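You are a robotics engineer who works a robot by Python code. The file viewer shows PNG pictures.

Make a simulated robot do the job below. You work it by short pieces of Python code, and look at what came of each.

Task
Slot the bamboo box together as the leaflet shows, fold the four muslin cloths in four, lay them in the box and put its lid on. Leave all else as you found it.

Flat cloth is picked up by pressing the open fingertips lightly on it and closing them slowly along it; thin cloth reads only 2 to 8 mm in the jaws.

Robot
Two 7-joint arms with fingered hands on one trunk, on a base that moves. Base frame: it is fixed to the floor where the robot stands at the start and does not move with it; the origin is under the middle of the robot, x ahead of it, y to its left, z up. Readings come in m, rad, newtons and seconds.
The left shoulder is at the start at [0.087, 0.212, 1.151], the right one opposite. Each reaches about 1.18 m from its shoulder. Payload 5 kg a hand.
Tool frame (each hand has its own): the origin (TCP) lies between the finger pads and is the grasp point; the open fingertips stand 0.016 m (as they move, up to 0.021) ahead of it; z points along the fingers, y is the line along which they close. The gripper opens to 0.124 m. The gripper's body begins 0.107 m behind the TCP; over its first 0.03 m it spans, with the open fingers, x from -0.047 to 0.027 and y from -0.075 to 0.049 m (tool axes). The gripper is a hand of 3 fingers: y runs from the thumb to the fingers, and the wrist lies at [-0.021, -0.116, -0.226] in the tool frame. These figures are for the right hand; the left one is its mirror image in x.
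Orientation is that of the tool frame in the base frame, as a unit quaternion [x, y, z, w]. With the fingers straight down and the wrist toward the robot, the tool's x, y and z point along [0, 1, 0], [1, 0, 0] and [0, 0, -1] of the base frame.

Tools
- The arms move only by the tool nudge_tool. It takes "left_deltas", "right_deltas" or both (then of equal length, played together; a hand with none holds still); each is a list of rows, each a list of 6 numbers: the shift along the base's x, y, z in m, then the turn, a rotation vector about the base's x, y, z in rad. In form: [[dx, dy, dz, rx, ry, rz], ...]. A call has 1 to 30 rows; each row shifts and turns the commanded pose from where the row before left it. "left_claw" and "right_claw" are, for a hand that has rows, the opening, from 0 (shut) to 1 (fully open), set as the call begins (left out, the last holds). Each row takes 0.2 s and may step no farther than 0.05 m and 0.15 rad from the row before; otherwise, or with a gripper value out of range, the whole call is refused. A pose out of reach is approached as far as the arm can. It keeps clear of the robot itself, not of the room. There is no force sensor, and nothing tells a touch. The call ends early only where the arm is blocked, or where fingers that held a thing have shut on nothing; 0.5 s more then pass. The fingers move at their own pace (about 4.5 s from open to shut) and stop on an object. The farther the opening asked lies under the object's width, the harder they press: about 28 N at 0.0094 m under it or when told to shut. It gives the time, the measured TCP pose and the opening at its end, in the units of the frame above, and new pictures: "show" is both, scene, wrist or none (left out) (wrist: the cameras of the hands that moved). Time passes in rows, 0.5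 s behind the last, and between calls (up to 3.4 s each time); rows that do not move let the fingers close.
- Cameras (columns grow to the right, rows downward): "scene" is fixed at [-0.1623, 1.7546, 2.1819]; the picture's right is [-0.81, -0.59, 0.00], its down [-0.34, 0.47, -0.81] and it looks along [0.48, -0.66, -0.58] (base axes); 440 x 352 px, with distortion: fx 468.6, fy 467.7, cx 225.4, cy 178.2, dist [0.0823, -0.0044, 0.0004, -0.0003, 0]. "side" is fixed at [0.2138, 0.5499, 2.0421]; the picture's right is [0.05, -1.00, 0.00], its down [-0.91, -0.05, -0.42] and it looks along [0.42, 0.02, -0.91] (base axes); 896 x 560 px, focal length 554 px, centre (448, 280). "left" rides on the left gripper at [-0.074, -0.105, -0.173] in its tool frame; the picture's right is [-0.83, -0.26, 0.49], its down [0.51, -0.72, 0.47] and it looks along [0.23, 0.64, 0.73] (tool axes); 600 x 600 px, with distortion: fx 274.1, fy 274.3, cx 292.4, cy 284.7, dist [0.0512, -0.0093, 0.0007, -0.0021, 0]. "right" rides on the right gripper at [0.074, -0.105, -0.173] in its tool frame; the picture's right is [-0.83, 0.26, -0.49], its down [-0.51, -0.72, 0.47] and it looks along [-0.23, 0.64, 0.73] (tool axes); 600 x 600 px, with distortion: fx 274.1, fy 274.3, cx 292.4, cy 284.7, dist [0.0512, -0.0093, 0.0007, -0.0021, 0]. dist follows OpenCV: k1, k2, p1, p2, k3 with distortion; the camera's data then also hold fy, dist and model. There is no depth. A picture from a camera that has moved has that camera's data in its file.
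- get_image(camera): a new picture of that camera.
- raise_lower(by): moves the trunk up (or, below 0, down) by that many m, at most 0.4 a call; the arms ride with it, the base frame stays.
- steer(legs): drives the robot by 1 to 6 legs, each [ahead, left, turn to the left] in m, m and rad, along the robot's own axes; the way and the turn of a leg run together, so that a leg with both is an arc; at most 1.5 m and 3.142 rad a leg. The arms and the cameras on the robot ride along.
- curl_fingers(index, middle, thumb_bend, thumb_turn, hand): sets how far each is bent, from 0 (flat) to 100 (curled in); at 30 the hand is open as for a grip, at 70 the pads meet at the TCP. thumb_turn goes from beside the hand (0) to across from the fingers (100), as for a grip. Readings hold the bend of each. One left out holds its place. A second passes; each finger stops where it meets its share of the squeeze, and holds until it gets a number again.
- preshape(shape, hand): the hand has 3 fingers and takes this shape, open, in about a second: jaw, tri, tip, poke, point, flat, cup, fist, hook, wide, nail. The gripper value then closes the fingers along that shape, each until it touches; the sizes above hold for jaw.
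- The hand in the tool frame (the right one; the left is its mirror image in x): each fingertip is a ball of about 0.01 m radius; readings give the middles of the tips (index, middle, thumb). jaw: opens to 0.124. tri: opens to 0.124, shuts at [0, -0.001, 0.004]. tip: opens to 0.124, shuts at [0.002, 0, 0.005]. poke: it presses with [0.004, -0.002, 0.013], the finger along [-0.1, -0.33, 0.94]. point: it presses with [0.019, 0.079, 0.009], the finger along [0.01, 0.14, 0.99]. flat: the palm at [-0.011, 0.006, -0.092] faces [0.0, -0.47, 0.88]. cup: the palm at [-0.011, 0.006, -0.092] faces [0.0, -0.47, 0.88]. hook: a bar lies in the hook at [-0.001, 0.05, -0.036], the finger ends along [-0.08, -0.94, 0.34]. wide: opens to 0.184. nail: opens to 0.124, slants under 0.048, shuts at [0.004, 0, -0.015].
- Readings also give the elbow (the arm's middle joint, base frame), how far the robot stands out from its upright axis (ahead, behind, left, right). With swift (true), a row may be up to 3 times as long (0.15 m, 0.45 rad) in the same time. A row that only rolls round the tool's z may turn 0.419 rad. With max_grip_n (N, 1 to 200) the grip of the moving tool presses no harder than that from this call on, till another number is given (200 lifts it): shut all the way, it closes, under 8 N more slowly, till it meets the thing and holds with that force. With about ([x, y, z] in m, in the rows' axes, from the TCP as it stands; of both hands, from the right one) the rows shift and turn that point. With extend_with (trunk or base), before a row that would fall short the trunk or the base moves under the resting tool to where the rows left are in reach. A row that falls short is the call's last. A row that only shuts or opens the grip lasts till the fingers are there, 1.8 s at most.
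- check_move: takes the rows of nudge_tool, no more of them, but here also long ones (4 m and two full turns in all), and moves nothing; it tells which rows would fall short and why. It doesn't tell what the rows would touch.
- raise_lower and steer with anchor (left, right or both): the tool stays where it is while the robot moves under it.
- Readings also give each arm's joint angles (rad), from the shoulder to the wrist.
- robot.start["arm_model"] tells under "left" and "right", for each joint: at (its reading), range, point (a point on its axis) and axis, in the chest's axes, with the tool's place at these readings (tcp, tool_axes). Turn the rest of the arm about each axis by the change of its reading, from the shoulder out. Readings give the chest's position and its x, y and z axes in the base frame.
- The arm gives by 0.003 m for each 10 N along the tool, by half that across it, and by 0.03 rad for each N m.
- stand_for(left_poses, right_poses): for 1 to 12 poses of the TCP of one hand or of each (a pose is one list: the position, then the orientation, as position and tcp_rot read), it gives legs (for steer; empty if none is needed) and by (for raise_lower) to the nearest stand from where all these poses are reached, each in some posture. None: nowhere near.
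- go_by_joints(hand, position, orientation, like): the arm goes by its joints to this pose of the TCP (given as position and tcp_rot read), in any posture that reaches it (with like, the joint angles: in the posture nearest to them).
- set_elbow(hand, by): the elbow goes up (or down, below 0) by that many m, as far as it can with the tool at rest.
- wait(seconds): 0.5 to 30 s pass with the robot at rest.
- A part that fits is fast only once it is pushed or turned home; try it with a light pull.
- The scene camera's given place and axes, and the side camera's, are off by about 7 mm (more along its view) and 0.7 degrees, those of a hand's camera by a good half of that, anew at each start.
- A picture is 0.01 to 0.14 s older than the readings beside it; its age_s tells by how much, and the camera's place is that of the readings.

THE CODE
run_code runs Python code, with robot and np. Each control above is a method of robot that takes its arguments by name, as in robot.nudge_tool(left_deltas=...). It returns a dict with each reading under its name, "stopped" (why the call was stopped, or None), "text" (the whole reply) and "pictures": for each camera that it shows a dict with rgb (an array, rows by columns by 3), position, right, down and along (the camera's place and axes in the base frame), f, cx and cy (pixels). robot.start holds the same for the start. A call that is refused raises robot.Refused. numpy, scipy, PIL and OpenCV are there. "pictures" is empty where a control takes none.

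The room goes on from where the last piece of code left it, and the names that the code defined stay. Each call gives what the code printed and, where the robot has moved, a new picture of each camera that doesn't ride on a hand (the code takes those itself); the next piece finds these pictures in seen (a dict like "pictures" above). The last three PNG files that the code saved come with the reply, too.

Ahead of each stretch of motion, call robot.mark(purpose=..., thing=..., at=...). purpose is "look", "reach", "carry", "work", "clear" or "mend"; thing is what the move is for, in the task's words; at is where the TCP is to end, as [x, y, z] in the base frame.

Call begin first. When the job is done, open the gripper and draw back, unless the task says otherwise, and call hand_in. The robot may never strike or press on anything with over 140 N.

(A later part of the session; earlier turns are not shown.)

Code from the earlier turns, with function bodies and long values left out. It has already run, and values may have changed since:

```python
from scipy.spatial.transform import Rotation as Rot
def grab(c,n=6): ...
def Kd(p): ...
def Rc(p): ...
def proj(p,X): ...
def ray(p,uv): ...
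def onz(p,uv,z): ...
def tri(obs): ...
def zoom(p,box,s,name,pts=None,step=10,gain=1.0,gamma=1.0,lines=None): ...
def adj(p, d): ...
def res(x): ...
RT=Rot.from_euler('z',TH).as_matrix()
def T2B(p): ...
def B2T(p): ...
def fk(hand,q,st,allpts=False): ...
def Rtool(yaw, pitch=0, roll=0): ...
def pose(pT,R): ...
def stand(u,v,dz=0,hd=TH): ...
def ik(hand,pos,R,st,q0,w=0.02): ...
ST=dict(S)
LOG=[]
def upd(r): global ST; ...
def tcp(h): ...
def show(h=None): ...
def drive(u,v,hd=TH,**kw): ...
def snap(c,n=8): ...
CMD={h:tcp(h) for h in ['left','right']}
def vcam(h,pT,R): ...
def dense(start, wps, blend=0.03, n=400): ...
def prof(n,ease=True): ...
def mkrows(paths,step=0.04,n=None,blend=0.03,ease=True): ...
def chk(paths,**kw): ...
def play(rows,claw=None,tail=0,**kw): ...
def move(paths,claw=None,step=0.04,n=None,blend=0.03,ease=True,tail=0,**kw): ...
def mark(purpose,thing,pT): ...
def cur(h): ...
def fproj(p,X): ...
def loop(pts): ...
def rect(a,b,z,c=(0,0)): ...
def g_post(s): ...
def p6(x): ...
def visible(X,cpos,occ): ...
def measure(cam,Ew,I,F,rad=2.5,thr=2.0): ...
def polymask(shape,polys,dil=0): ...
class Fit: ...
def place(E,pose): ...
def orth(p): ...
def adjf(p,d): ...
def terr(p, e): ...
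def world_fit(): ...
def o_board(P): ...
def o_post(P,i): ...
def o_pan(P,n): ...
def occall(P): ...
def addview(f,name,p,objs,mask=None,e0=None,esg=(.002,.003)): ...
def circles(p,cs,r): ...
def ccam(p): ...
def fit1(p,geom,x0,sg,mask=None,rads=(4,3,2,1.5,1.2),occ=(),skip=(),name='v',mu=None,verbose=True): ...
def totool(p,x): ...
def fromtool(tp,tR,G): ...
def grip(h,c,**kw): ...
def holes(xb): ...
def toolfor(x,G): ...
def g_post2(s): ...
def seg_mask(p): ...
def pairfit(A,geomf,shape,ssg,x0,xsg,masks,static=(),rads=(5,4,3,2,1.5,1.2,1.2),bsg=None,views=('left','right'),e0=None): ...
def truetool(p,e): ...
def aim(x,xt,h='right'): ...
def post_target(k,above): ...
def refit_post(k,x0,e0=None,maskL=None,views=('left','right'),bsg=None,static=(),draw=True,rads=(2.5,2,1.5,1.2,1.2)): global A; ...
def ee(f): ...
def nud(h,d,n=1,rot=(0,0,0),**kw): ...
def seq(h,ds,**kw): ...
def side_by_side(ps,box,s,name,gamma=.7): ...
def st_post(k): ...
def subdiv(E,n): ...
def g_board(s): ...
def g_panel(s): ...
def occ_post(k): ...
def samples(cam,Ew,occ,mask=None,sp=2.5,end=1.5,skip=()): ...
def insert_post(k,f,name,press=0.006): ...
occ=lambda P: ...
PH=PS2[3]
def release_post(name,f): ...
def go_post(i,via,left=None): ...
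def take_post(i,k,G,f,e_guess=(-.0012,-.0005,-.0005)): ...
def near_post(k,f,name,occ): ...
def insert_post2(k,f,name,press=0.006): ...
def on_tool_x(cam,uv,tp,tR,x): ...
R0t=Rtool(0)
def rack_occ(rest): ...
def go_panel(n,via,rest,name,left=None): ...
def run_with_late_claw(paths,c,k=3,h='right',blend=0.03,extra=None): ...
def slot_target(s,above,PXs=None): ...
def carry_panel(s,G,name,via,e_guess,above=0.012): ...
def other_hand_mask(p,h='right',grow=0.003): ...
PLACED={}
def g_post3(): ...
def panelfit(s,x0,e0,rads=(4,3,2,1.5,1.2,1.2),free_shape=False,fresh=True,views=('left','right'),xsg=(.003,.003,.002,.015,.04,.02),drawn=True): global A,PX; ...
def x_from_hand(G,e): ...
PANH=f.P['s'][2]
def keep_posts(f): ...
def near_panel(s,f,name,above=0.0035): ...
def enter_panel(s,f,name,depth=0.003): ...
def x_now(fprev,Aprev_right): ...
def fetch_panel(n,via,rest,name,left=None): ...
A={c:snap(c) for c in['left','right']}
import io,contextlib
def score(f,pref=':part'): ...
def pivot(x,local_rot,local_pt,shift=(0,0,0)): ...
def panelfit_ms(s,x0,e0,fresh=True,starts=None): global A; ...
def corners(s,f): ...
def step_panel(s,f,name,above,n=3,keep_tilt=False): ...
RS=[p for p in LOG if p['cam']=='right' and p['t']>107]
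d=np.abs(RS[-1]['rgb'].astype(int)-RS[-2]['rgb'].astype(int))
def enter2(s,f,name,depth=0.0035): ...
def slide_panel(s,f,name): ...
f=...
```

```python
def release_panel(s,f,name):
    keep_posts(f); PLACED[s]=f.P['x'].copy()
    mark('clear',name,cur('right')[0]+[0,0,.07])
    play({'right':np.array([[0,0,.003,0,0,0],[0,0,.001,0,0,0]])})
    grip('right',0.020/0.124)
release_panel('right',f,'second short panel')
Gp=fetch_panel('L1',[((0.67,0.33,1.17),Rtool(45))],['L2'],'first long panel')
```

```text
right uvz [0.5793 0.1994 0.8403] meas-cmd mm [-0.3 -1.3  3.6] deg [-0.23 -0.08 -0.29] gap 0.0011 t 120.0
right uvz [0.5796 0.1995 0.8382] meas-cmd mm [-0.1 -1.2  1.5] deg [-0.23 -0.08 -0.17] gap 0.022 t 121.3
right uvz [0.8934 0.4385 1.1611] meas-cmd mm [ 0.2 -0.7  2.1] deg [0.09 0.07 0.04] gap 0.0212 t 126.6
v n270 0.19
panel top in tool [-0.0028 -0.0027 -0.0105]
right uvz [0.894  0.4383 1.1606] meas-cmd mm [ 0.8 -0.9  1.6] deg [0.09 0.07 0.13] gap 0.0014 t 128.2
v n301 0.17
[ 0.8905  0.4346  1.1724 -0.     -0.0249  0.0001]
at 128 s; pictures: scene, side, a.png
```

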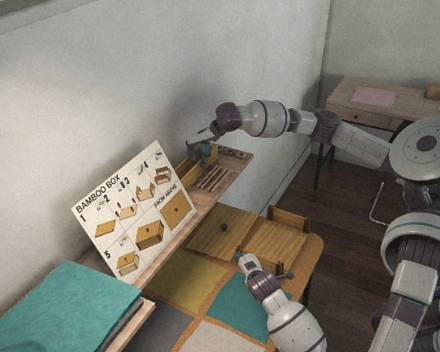

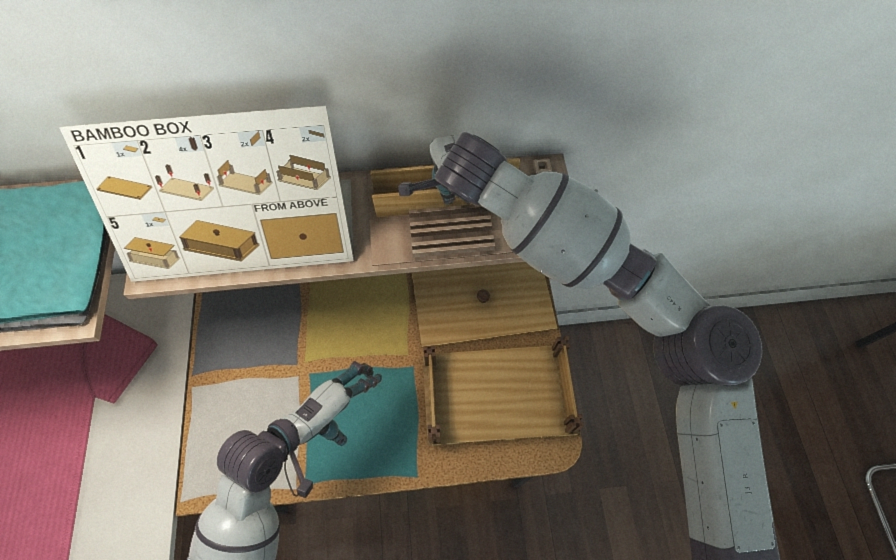

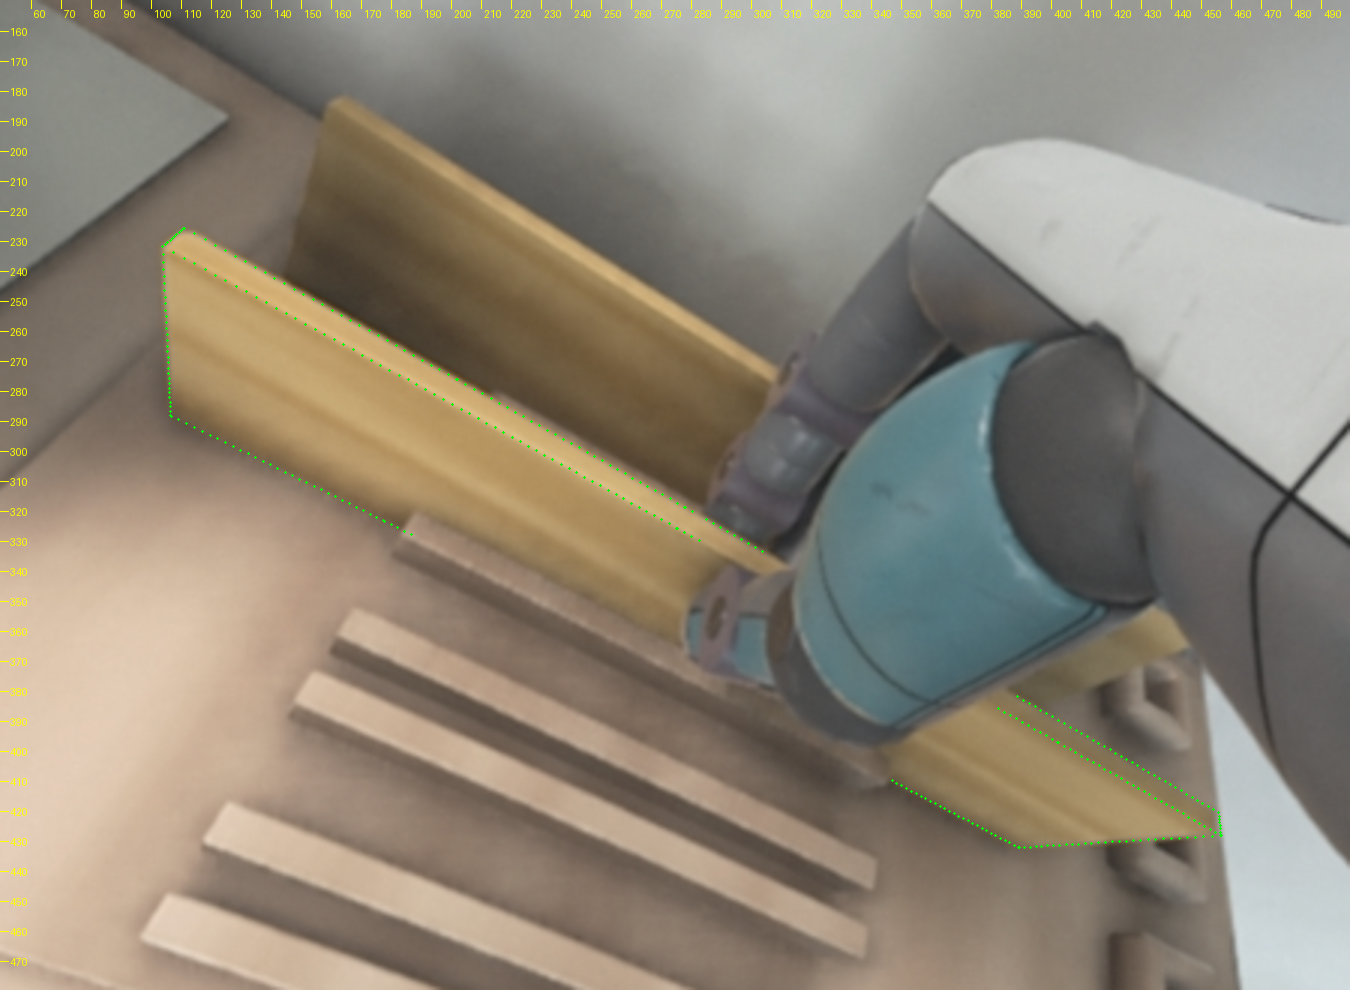

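```python
def relaxed(G,k=0.3):
    x=fromtool(*tcp('right'),G); t,R=p6(x); tl=x[4]; x=pivot(x,(0,-tl*(1-k),0),np.array([0,0,-0.016])); return totool(dict(tp=tcp('right')[0],tR=tcp('right')[1]),x)
Gp=relaxed(Gp)
xt=carry_panel('far',Gp,'first long panel',[((0.70,0.40,1.21),R0t),((0.675,0.355,1.08),None)],(0,0,.001),above=0.012)
EP={'left':np.array([.0014,.0002,.0005,-.003,.0007,.0005]),'right':np.array([0,0,.0005,.002,.003,0])}
A={c:snap(c) for c in['left','right']}
f=panelfit('far',x_from_hand(Gp,EP['right']),EP,rads=(4,3,2,1.5,1.2),fresh=False)
f=panelfit_ms('far',f.P['x'],ee(f),fresh=False); print(corners('far',f))
f.draw('right',(50,180,500,520),3,'a.png'); f.draw('left',(280,100,600,380),4,'b.png')
```

```text
right uvz [0.6763 0.3523 0.9266] meas-cmd mm [-0.4 -0.8  1.5] deg [0.04 0.22 0.13] gap 0.0013 t 132.2
left:board n160 0.12 | left:FL n101 0.14 | left:FR n74 0.13 | left:NL n191 0.11 | left:NR n164 0.27 | left:part n135 0.12 | right:board n94 0.08 | right:FL n104 0.17 | right:FR n82 0.22 | right:NL n0 0.00 | right:NR n0 0.00 | right:part n367 0.18
x [ 0.6726  0.3509  0.9368  0.0207  0.0137 -0.0034] [0.4 0.5 0.3 1.8 2.6 1.7] shape [0.0059 0.2905 0.0732] board [ 0.5858  0.3527  0.779   0.      0.     -0.0343]
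{'left': array([ 0.0013,  0.0005,  0.0005, -0.0025,  0.0011, -0.0002]), 'right': array([-0.0008,  0.    , -0.0004, -0.002 ,  0.002 ,  0.0021])}
FR post [ 0.6682  0.197   0.8532 -0.0002 -0.0023 -0.0163] panel corner in post frame mm [ 2.77 10.28  7.5 ]
FL post [ 0.6786  0.5016  0.8536 -0.0028 -0.0054  0.0149] panel corner in post frame mm [-6.41 -3.94 13.07]
380 381 213 248 220 380 380 
left:board n160 0.12 | left:FL n101 0.14 | left:FR n74 0.13 | left:NL n191 0.11 | left:NR n164 0.27 | left:part n134 0.10 | right:board n94 0.08 | right:FL n105 0.17 | right:FR n82 0.21 | right:NL n0 0.00 | right:NR n0 0.00 | right:part n367 0.18
x [ 0.6727  0.3509  0.9368  0.0211  0.014  -0.0031] [0.4 0.5 0.3 1.8 2.6 1.7] shape [0.0059 0.2905 0.0732] board [ 0.5858  0.3527  0.779   0.      0.     -0.0341]
{'left': array([ 0.0012,  0.0005,  0.0005, -0.0023,  0.0012,  0.0001]), 'right': array([-0.0007,  0.0001, -0.0005, -0.0019,  0.0023,  0.0023])}
FR post [ 0.6682  0.197   0.8531 -0.0002 -0.0023 -0.0167] panel corner in post frame mm [ 2.82 10.23  7.39]
FL post [ 0.6786  0.5017  0.8536 -0.0026 -0.0054  0.0149] panel corner in post frame mm [-6.41 -3.94 13.07]

[[ 2.8151 10.2332  7.3903]
 [-6.4111  3.9357 13.0656]]
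at 132 s; pictures: scene, side, a.png, b.png
```

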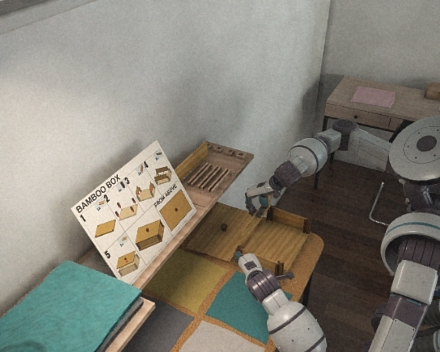

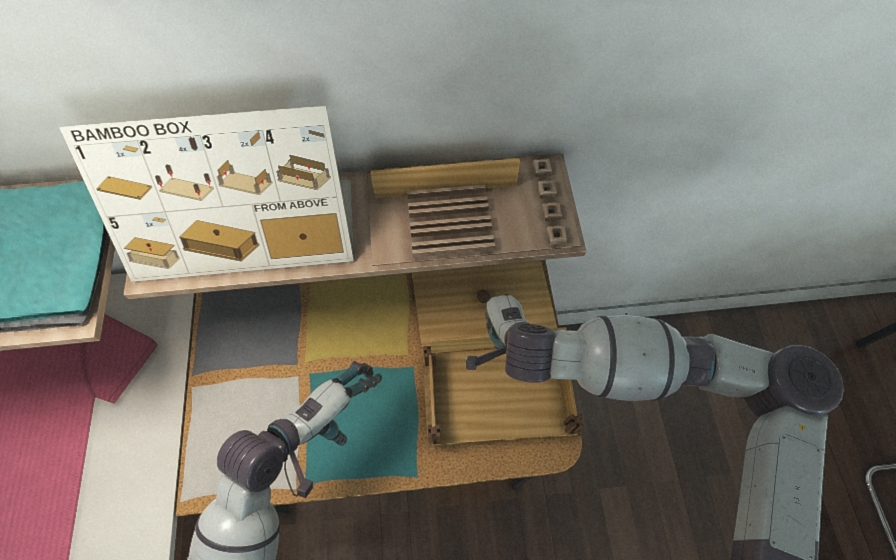

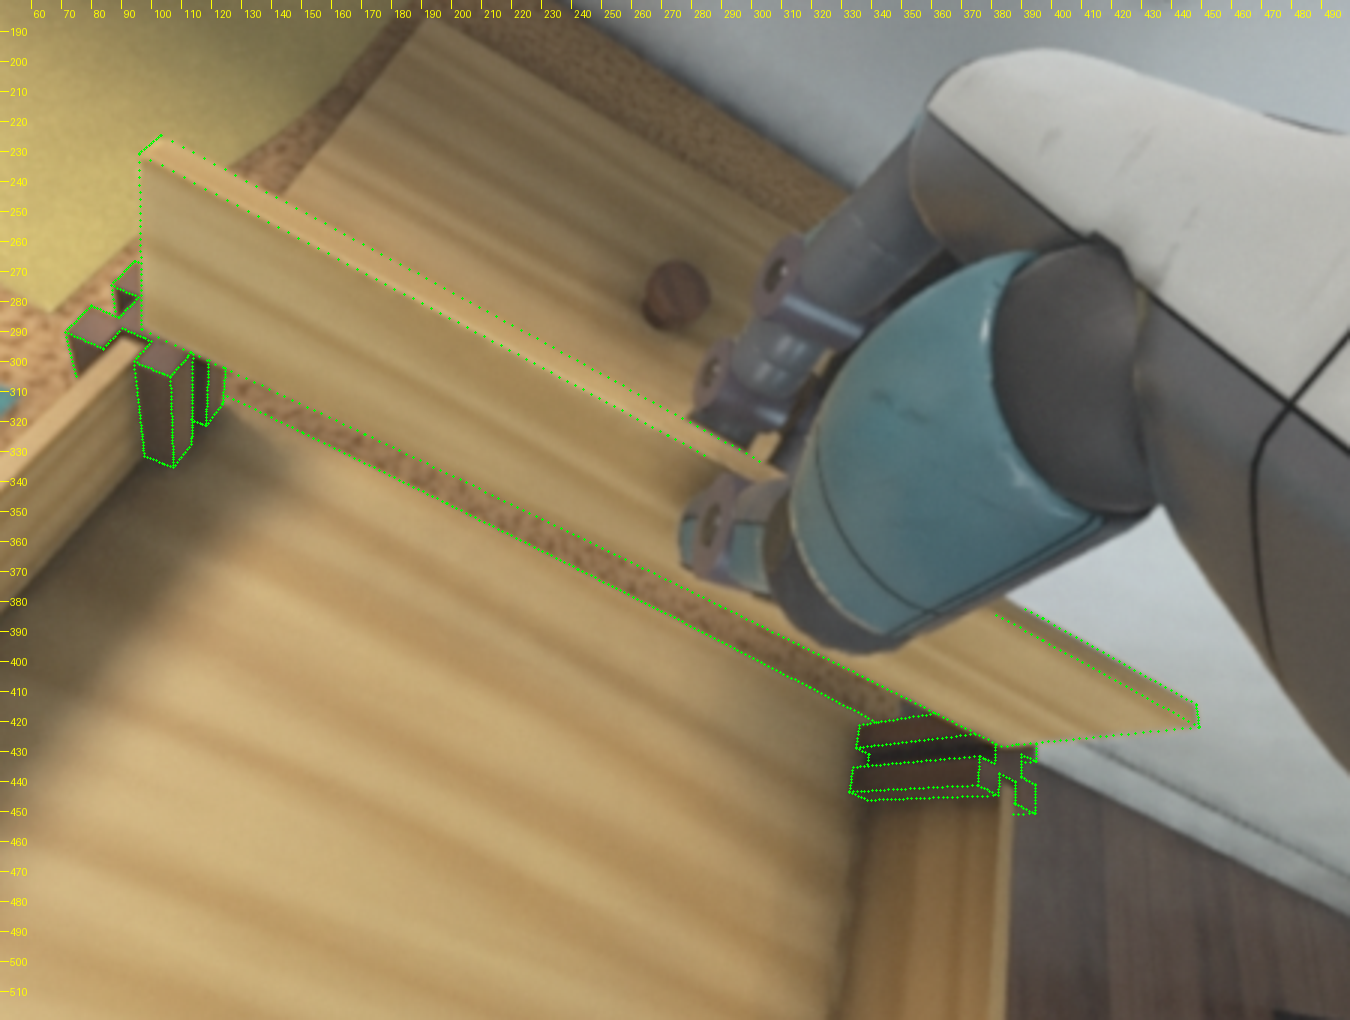

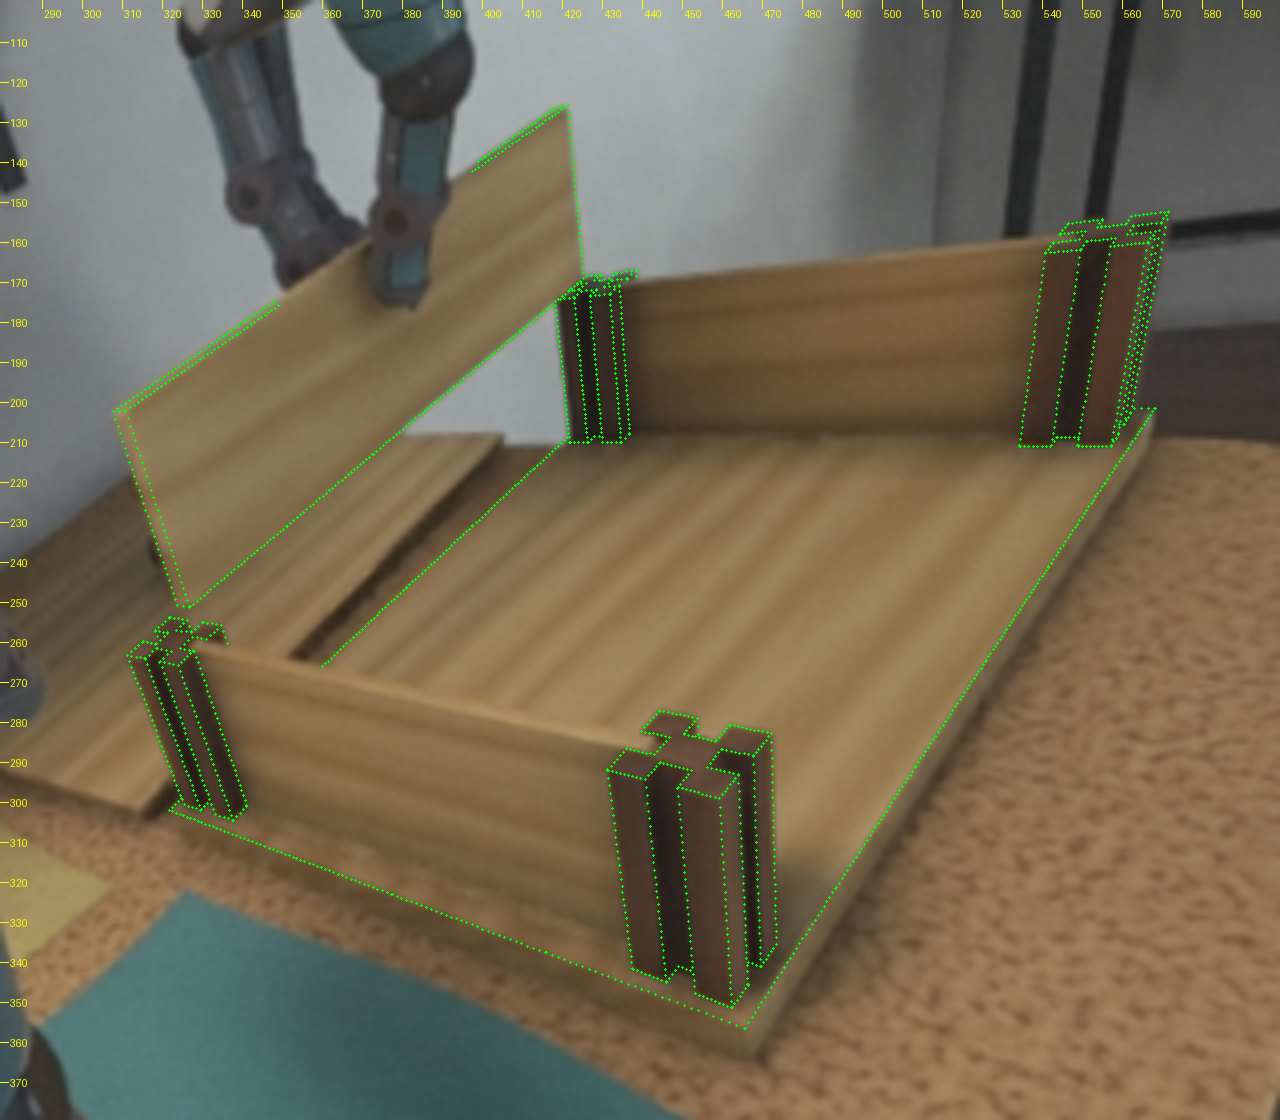

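```python
def step_panel(s,f,name,above,n=3,dip=0.0):
    # dip: how much lower the second (left) end is held
    keep_posts(f); xt=slot_target(s,above); L=f.P['s'][1]
    if dip: xt=pivot(xt,(-dip/L,0,0),np.array([0,L/2,-PANH]))
    w=aim(f.P['x'],xt); mark('carry',name,w[0]); Ar=A['right']; move({'right':[w]},n=n)
    f=panelfit_ms(s,x_now(f,Ar),ee(f),starts=[(0,0),(.02,0),(-.02,0)]); print(corners(s,f),ST['right_fingertips']); return f
f=step_panel('far',f,'first long panel',0.0035,dip=0.003)
f.draw('right',(50,180,500,520),3,'a.png')
```

```text
right uvz [0.6769 0.3509 0.9211] meas-cmd mm [-0.9 -0.9  1.8] deg [0.38 0.07 0.07] gap 0.0013 t 133.1
380 380 380 
left:board n159 0.14 | left:FL n100 0.12 | left:FR n68 0.16 | left:NL n191 0.10 | left:NR n166 0.22 | left:part n134 0.16 | right:board n93 0.10 | right:FL n132 0.16 | right:FR n90 0.20 | right:NL n0 0.00 | right:NR n0 0.00 | right:part n354 0.15
x [ 0.6733  0.3495  0.9311 -0.006  -0.0018 -0.0359] [0.4 0.5 0.3 1.8 2.6 1.7] shape [0.0059 0.2905 0.0732] board [ 0.5858  0.3527  0.779   0.      0.     -0.0347]
{'left': array([ 0.0011,  0.0005,  0.0005, -0.0023,  0.0008,  0.    ]), 'right': array([-0.0008, -0.0001, -0.0006, -0.0013,  0.0027,  0.0036])}
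FR post [ 0.6682  0.197   0.8531  0.0003 -0.0024 -0.0157] panel corner in post frame mm [-0.05  6.87  5.64]
FL post [ 0.6788  0.5015  0.8536 -0.0036 -0.0051  0.0183] panel corner in post frame mm [-0.21 -7.27  3.4 ]

[[-0.0453  6.8739  5.6355]
 [-0.2094  7.2738  3.3996]] [[0.0109, 0.0074, 0.0049], [-0.0143, 0.0081, 0.0055], [0.0019, -0.0125, 0.0036]]
at 133 s; pictures: scene, side, a.png
```

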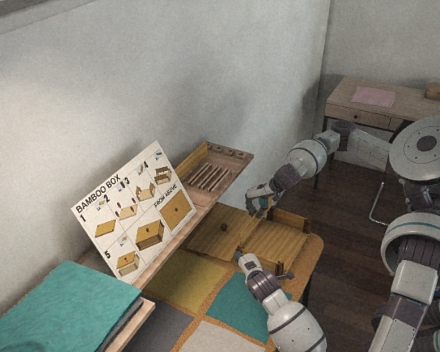

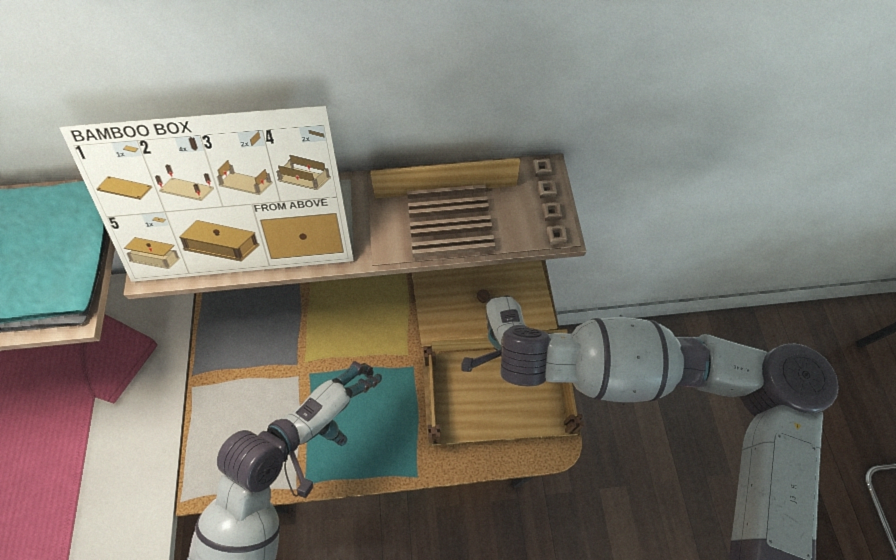

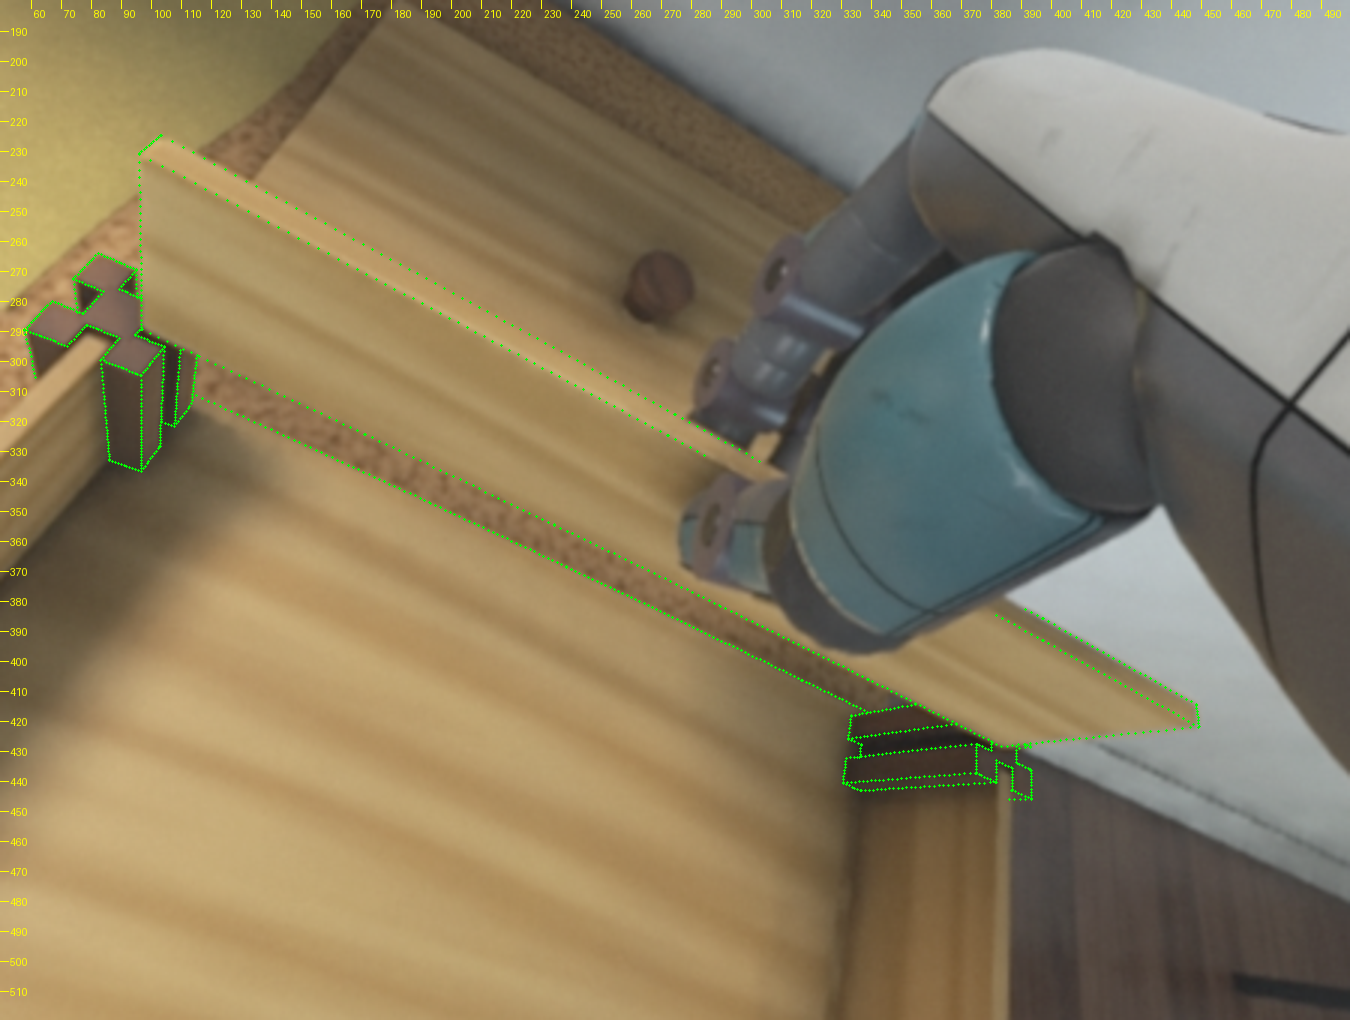

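```python
f=enter2('far',f,'first long panel',depth=0.003)
if corners('far',f)[:,2].max()<-1.8: f=slide_panel('far',f,'first long panel')
f.draw('right',(0,150,520,520),3,'a.png'); f.draw('left',(280,100,600,380),4,'b.png')
```

```text
right uvz [0.6771 0.3515 0.9144] meas-cmd mm [-0.9 -0.5  3.8] deg [ 0.29 -0.    0.07] gap 0.0005 t 134.2
366 369 143 236 
left:board n160 0.14 | left:FL n94 0.12 | left:FR n63 0.17 | left:NL n190 0.09 | left:NR n165 0.23 | left:part n126 0.19 | right:board n96 0.11 | right:FL n133 0.21 | right:FR n69 0.19 | right:NL n0 0.00 | right:NR n0 0.00 | right:part n350 0.15
x [ 0.6738  0.3501  0.9251 -0.0149  0.0497 -0.0595] [0.5 0.5 0.3 1.8 2.7 1.8] shape [0.0059 0.2905 0.0732] board [ 0.5859  0.3527  0.779   0.      0.     -0.0339]
{'left': array([ 0.0011,  0.0006,  0.0006, -0.0022,  0.001 ,  0.0002]), 'right': array([-0.0009, -0.0001, -0.0008, -0.0011, -0.0003,  0.0027])}
FR post [ 0.6682  0.1973  0.853   0.0008 -0.0027 -0.0204] panel corner in post frame mm [-6.75  6.69  1.35]
FL post [ 0.6789  0.5011  0.8534  0.0005 -0.0045  0.0092] panel corner in post frame mm [-0.31 -7.01 -3.81]

[[-6.7492  6.6934  1.3537]
 [-0.3095  7.0093 -3.8116]]
at 134 s; pictures: scene, side, a.png, b.png
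```

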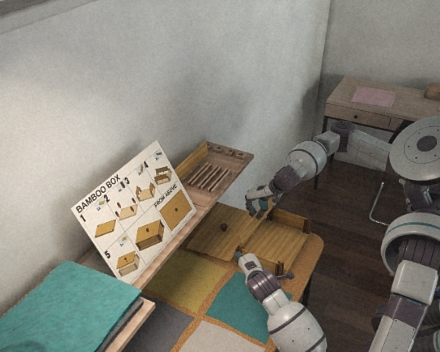

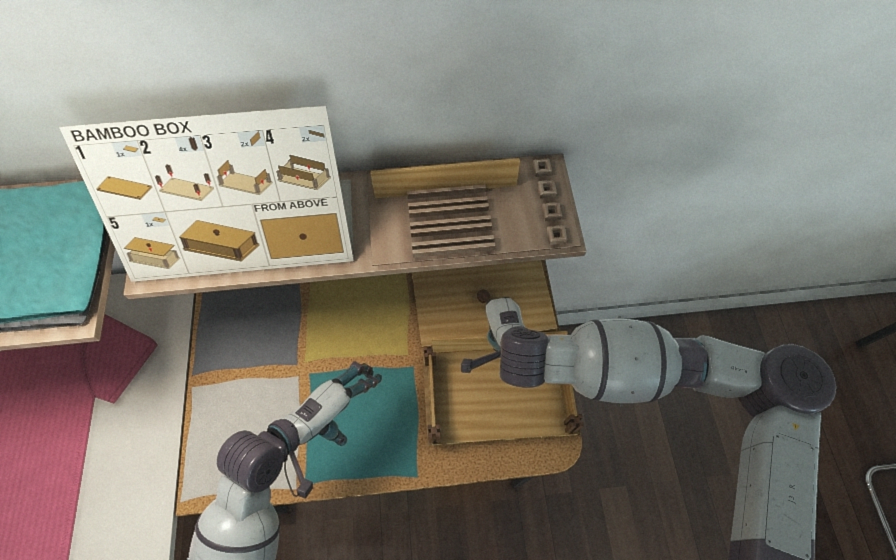

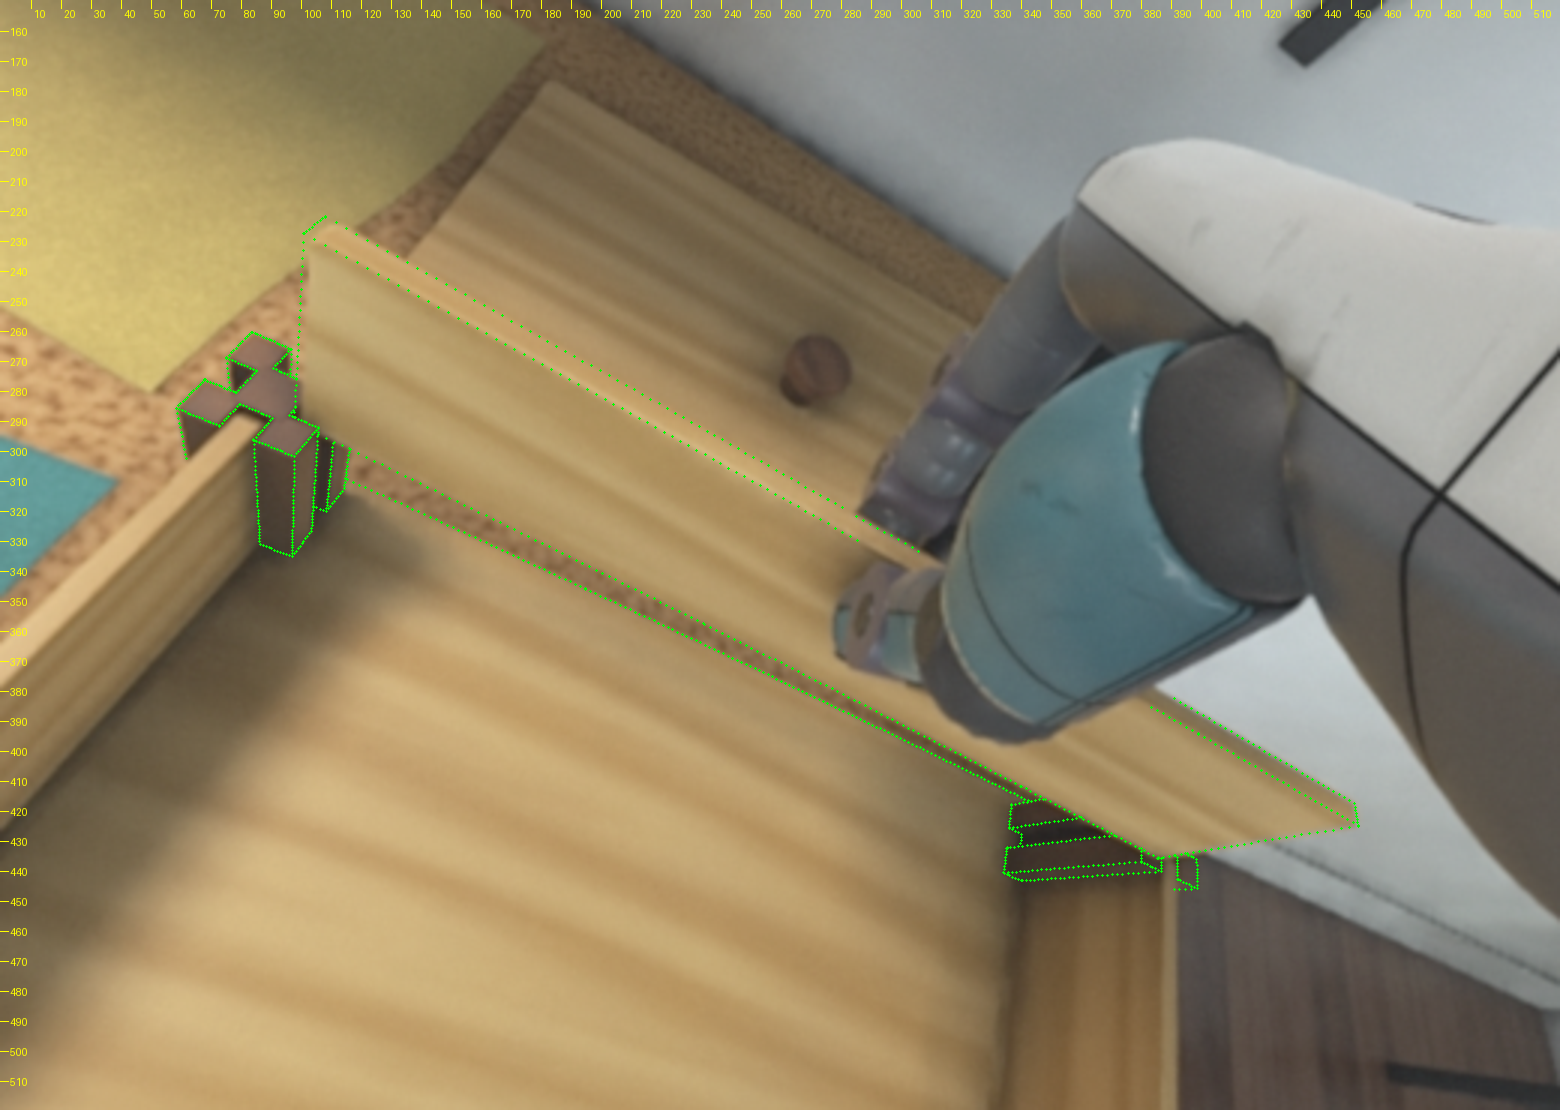

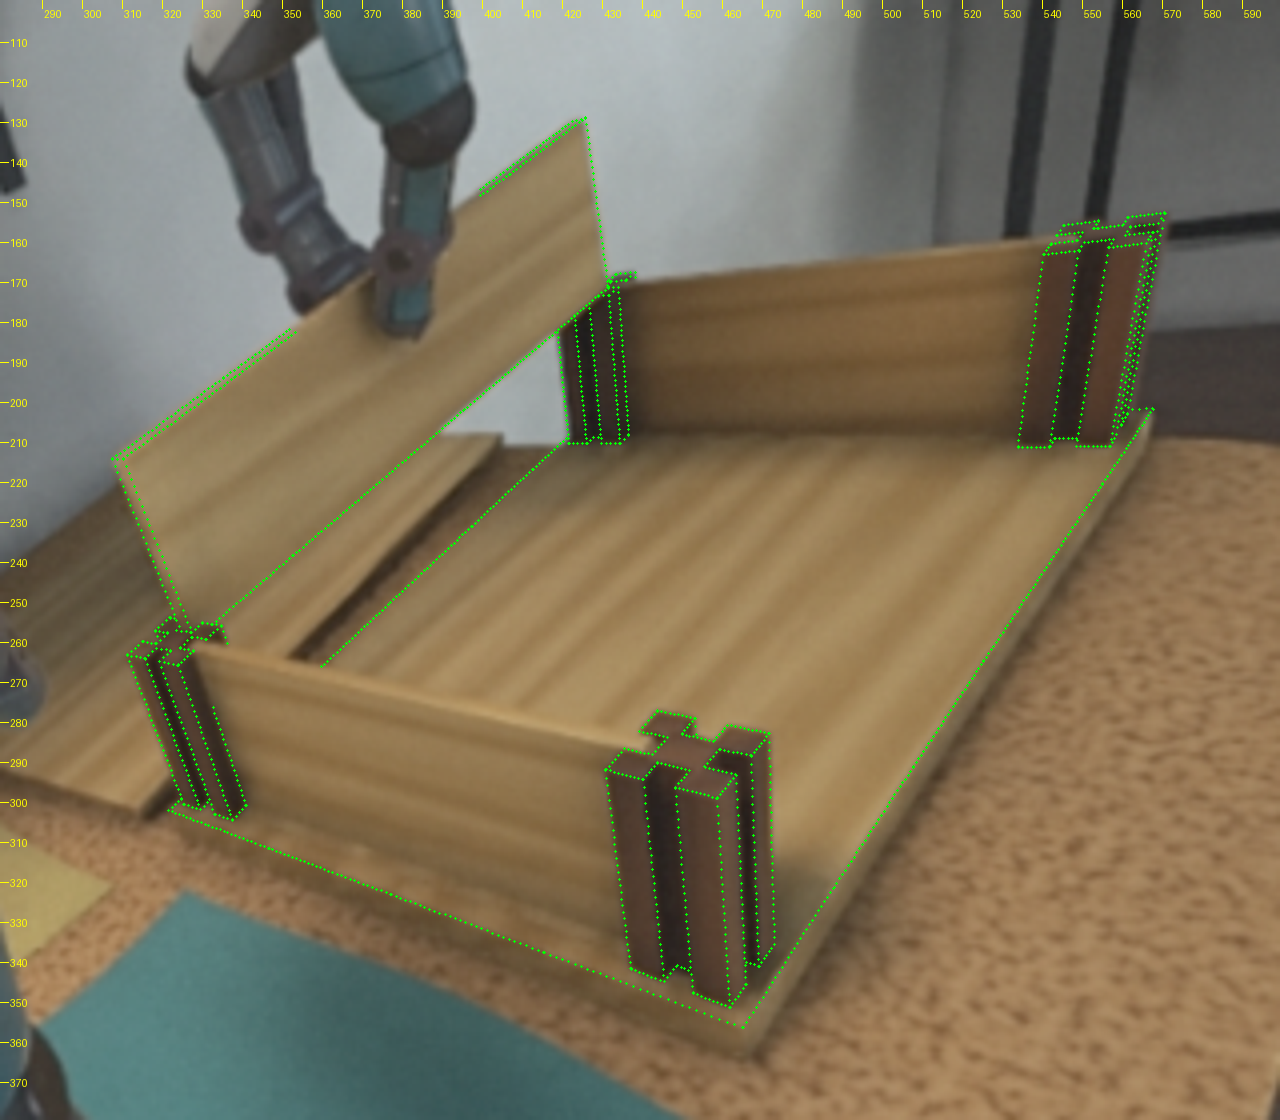

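```python
print(ST['right_fingertips'],ST['right_bend'])
best=None
for dy in(0,-.0015,-.003):
  for rx in(0,.01):
    with contextlib.redirect_stdout(io.StringIO()): g=panelfit('far',pivot(f.P['x'],(rx,0,0),np.array([0,0,-PANH]),(0,dy,0)),ee(f),rads=(2,2,1.5,1.2,1.2),fresh=False)
    print(dy,rx,round(score(g)),g.P['x'],corners('far',g).round(1).tolist())
    if best is None or score(g)>score(best): best=g
f=best; f.draw('right',(0,150,520,520),3,'a.png')
```

```text
[[0.006, 0.0073, 0.006], [-0.0153, 0.0085, 0.0044], [0.0013, -0.0122, 0.0032]] [70.0, 70.0, 69.0, 100.0]
0 0 381 [ 0.6744  0.3493  0.9246 -0.0168  0.0543 -0.0606] [[-6.6, 5.9, 1.2], [0.1, 8.0, -4.8]]
0 0.01 381 [ 0.6744  0.3492  0.9246 -0.0166  0.0543 -0.0605] [[-6.6, 5.9, 1.2], [0.1, 8.0, -4.8]]
-0.0015 0 381 [ 0.6744  0.3492  0.9246 -0.0167  0.0543 -0.0606] [[-6.6, 5.9, 1.2], [0.1, 8.0, -4.8]]
-0.0015 0.01 381 [ 0.6744  0.3492  0.9246 -0.0165  0.0543 -0.0605] [[-6.6, 5.9, 1.1], [0.1, 8.0, -4.8]]
-0.003 0 381 [ 0.6744  0.3492  0.9246 -0.0167  0.0543 -0.0606] [[-6.6, 5.9, 1.2], [0.1, 8.0, -4.8]]
-0.003 0.01 381 [ 0.6744  0.3491  0.9246 -0.0164  0.0543 -0.0605] [[-6.6, 5.8, 1.1], [0.1, 8.0, -4.7]]
at 134 s; pictures: a.png
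```

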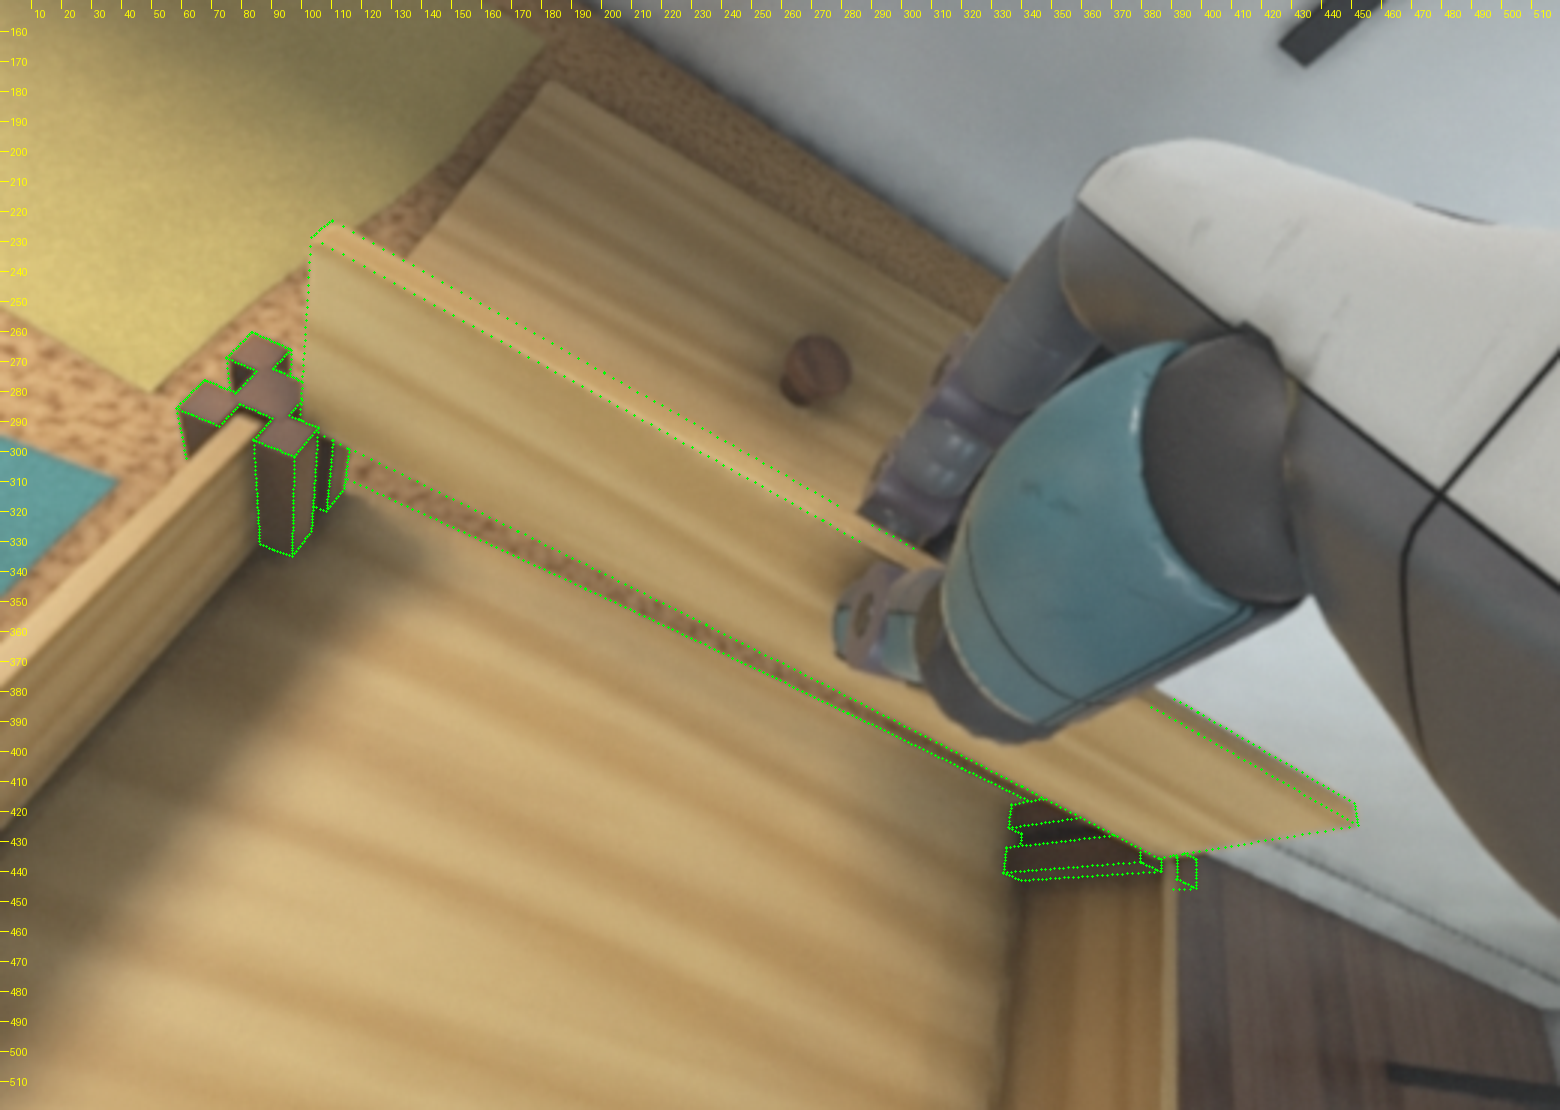

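```python
def remeasure(s,f,Ar):
    x0=x_now(f,Ar); global A; A={c:snap(c) for c in('left','right')}
    with contextlib.redirect_stdout(io.StringIO()):
        cands=[panelfit(s,x0,ee(f),rads=(2,2,1.5,1.2,1.2),fresh=False),panelfit(s,x0,ee(f),rads=(5,4,3,2,1.5,1.2),fresh=False,xsg=(.003,.003,.002,.02,.06,.04))]
        b=max(cands,key=score)
        for rot,sh in[((0,.03,0),(0,0,0)),((0,-.03,0),(0,0,0)),((0,0,0),(0,.002,0)),((0,0,0),(0,-.002,0)),((0,0,.015),(0,0,0)),((0,0,-.015),(0,0,0)),((0,0,0),(0,0,.002)),((0,0,0),(0,0,-.002))]:
            g=panelfit(s,pivot(b.P['x'],rot,np.array([0,0,-PANH]),sh),ee(b),rads=(2,2,1.5,1.2,1.2),fresh=False)
            if score(g)>score(b)+1: b=g
    print('score',round(score(b)),'x',b.P['x'],'\n',corners(s,b).round(2),ST['right_fingertips']); return b
Ar=A['right']; mark('work','first long panel',cur('right')[0]+[0,0,.003])
seq('right',[(0,0,.003,0,0,.006)])
f=remeasure('far',f,Ar); f.draw('right',(0,150,520,520),3,'a.png')
```

```text
right uvz [0.6776 0.3509 0.9148] meas-cmd mm [-0.4 -1.1  1.2] deg [0.21 0.1  0.3 ] gap 0.0 t 134.9
score 392 x [ 0.6745  0.3502  0.924  -0.0166  0.0355 -0.0425] 
 [[-2.55  6.96  0.35]
 [-0.43  7.75 -5.33]] [[0.0148, 0.0067, 0.0056], [-0.0163, 0.0086, 0.0045], [0.0035, -0.0133, 0.0042]]
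at 135 s; pictures: scene, side, a.png
```

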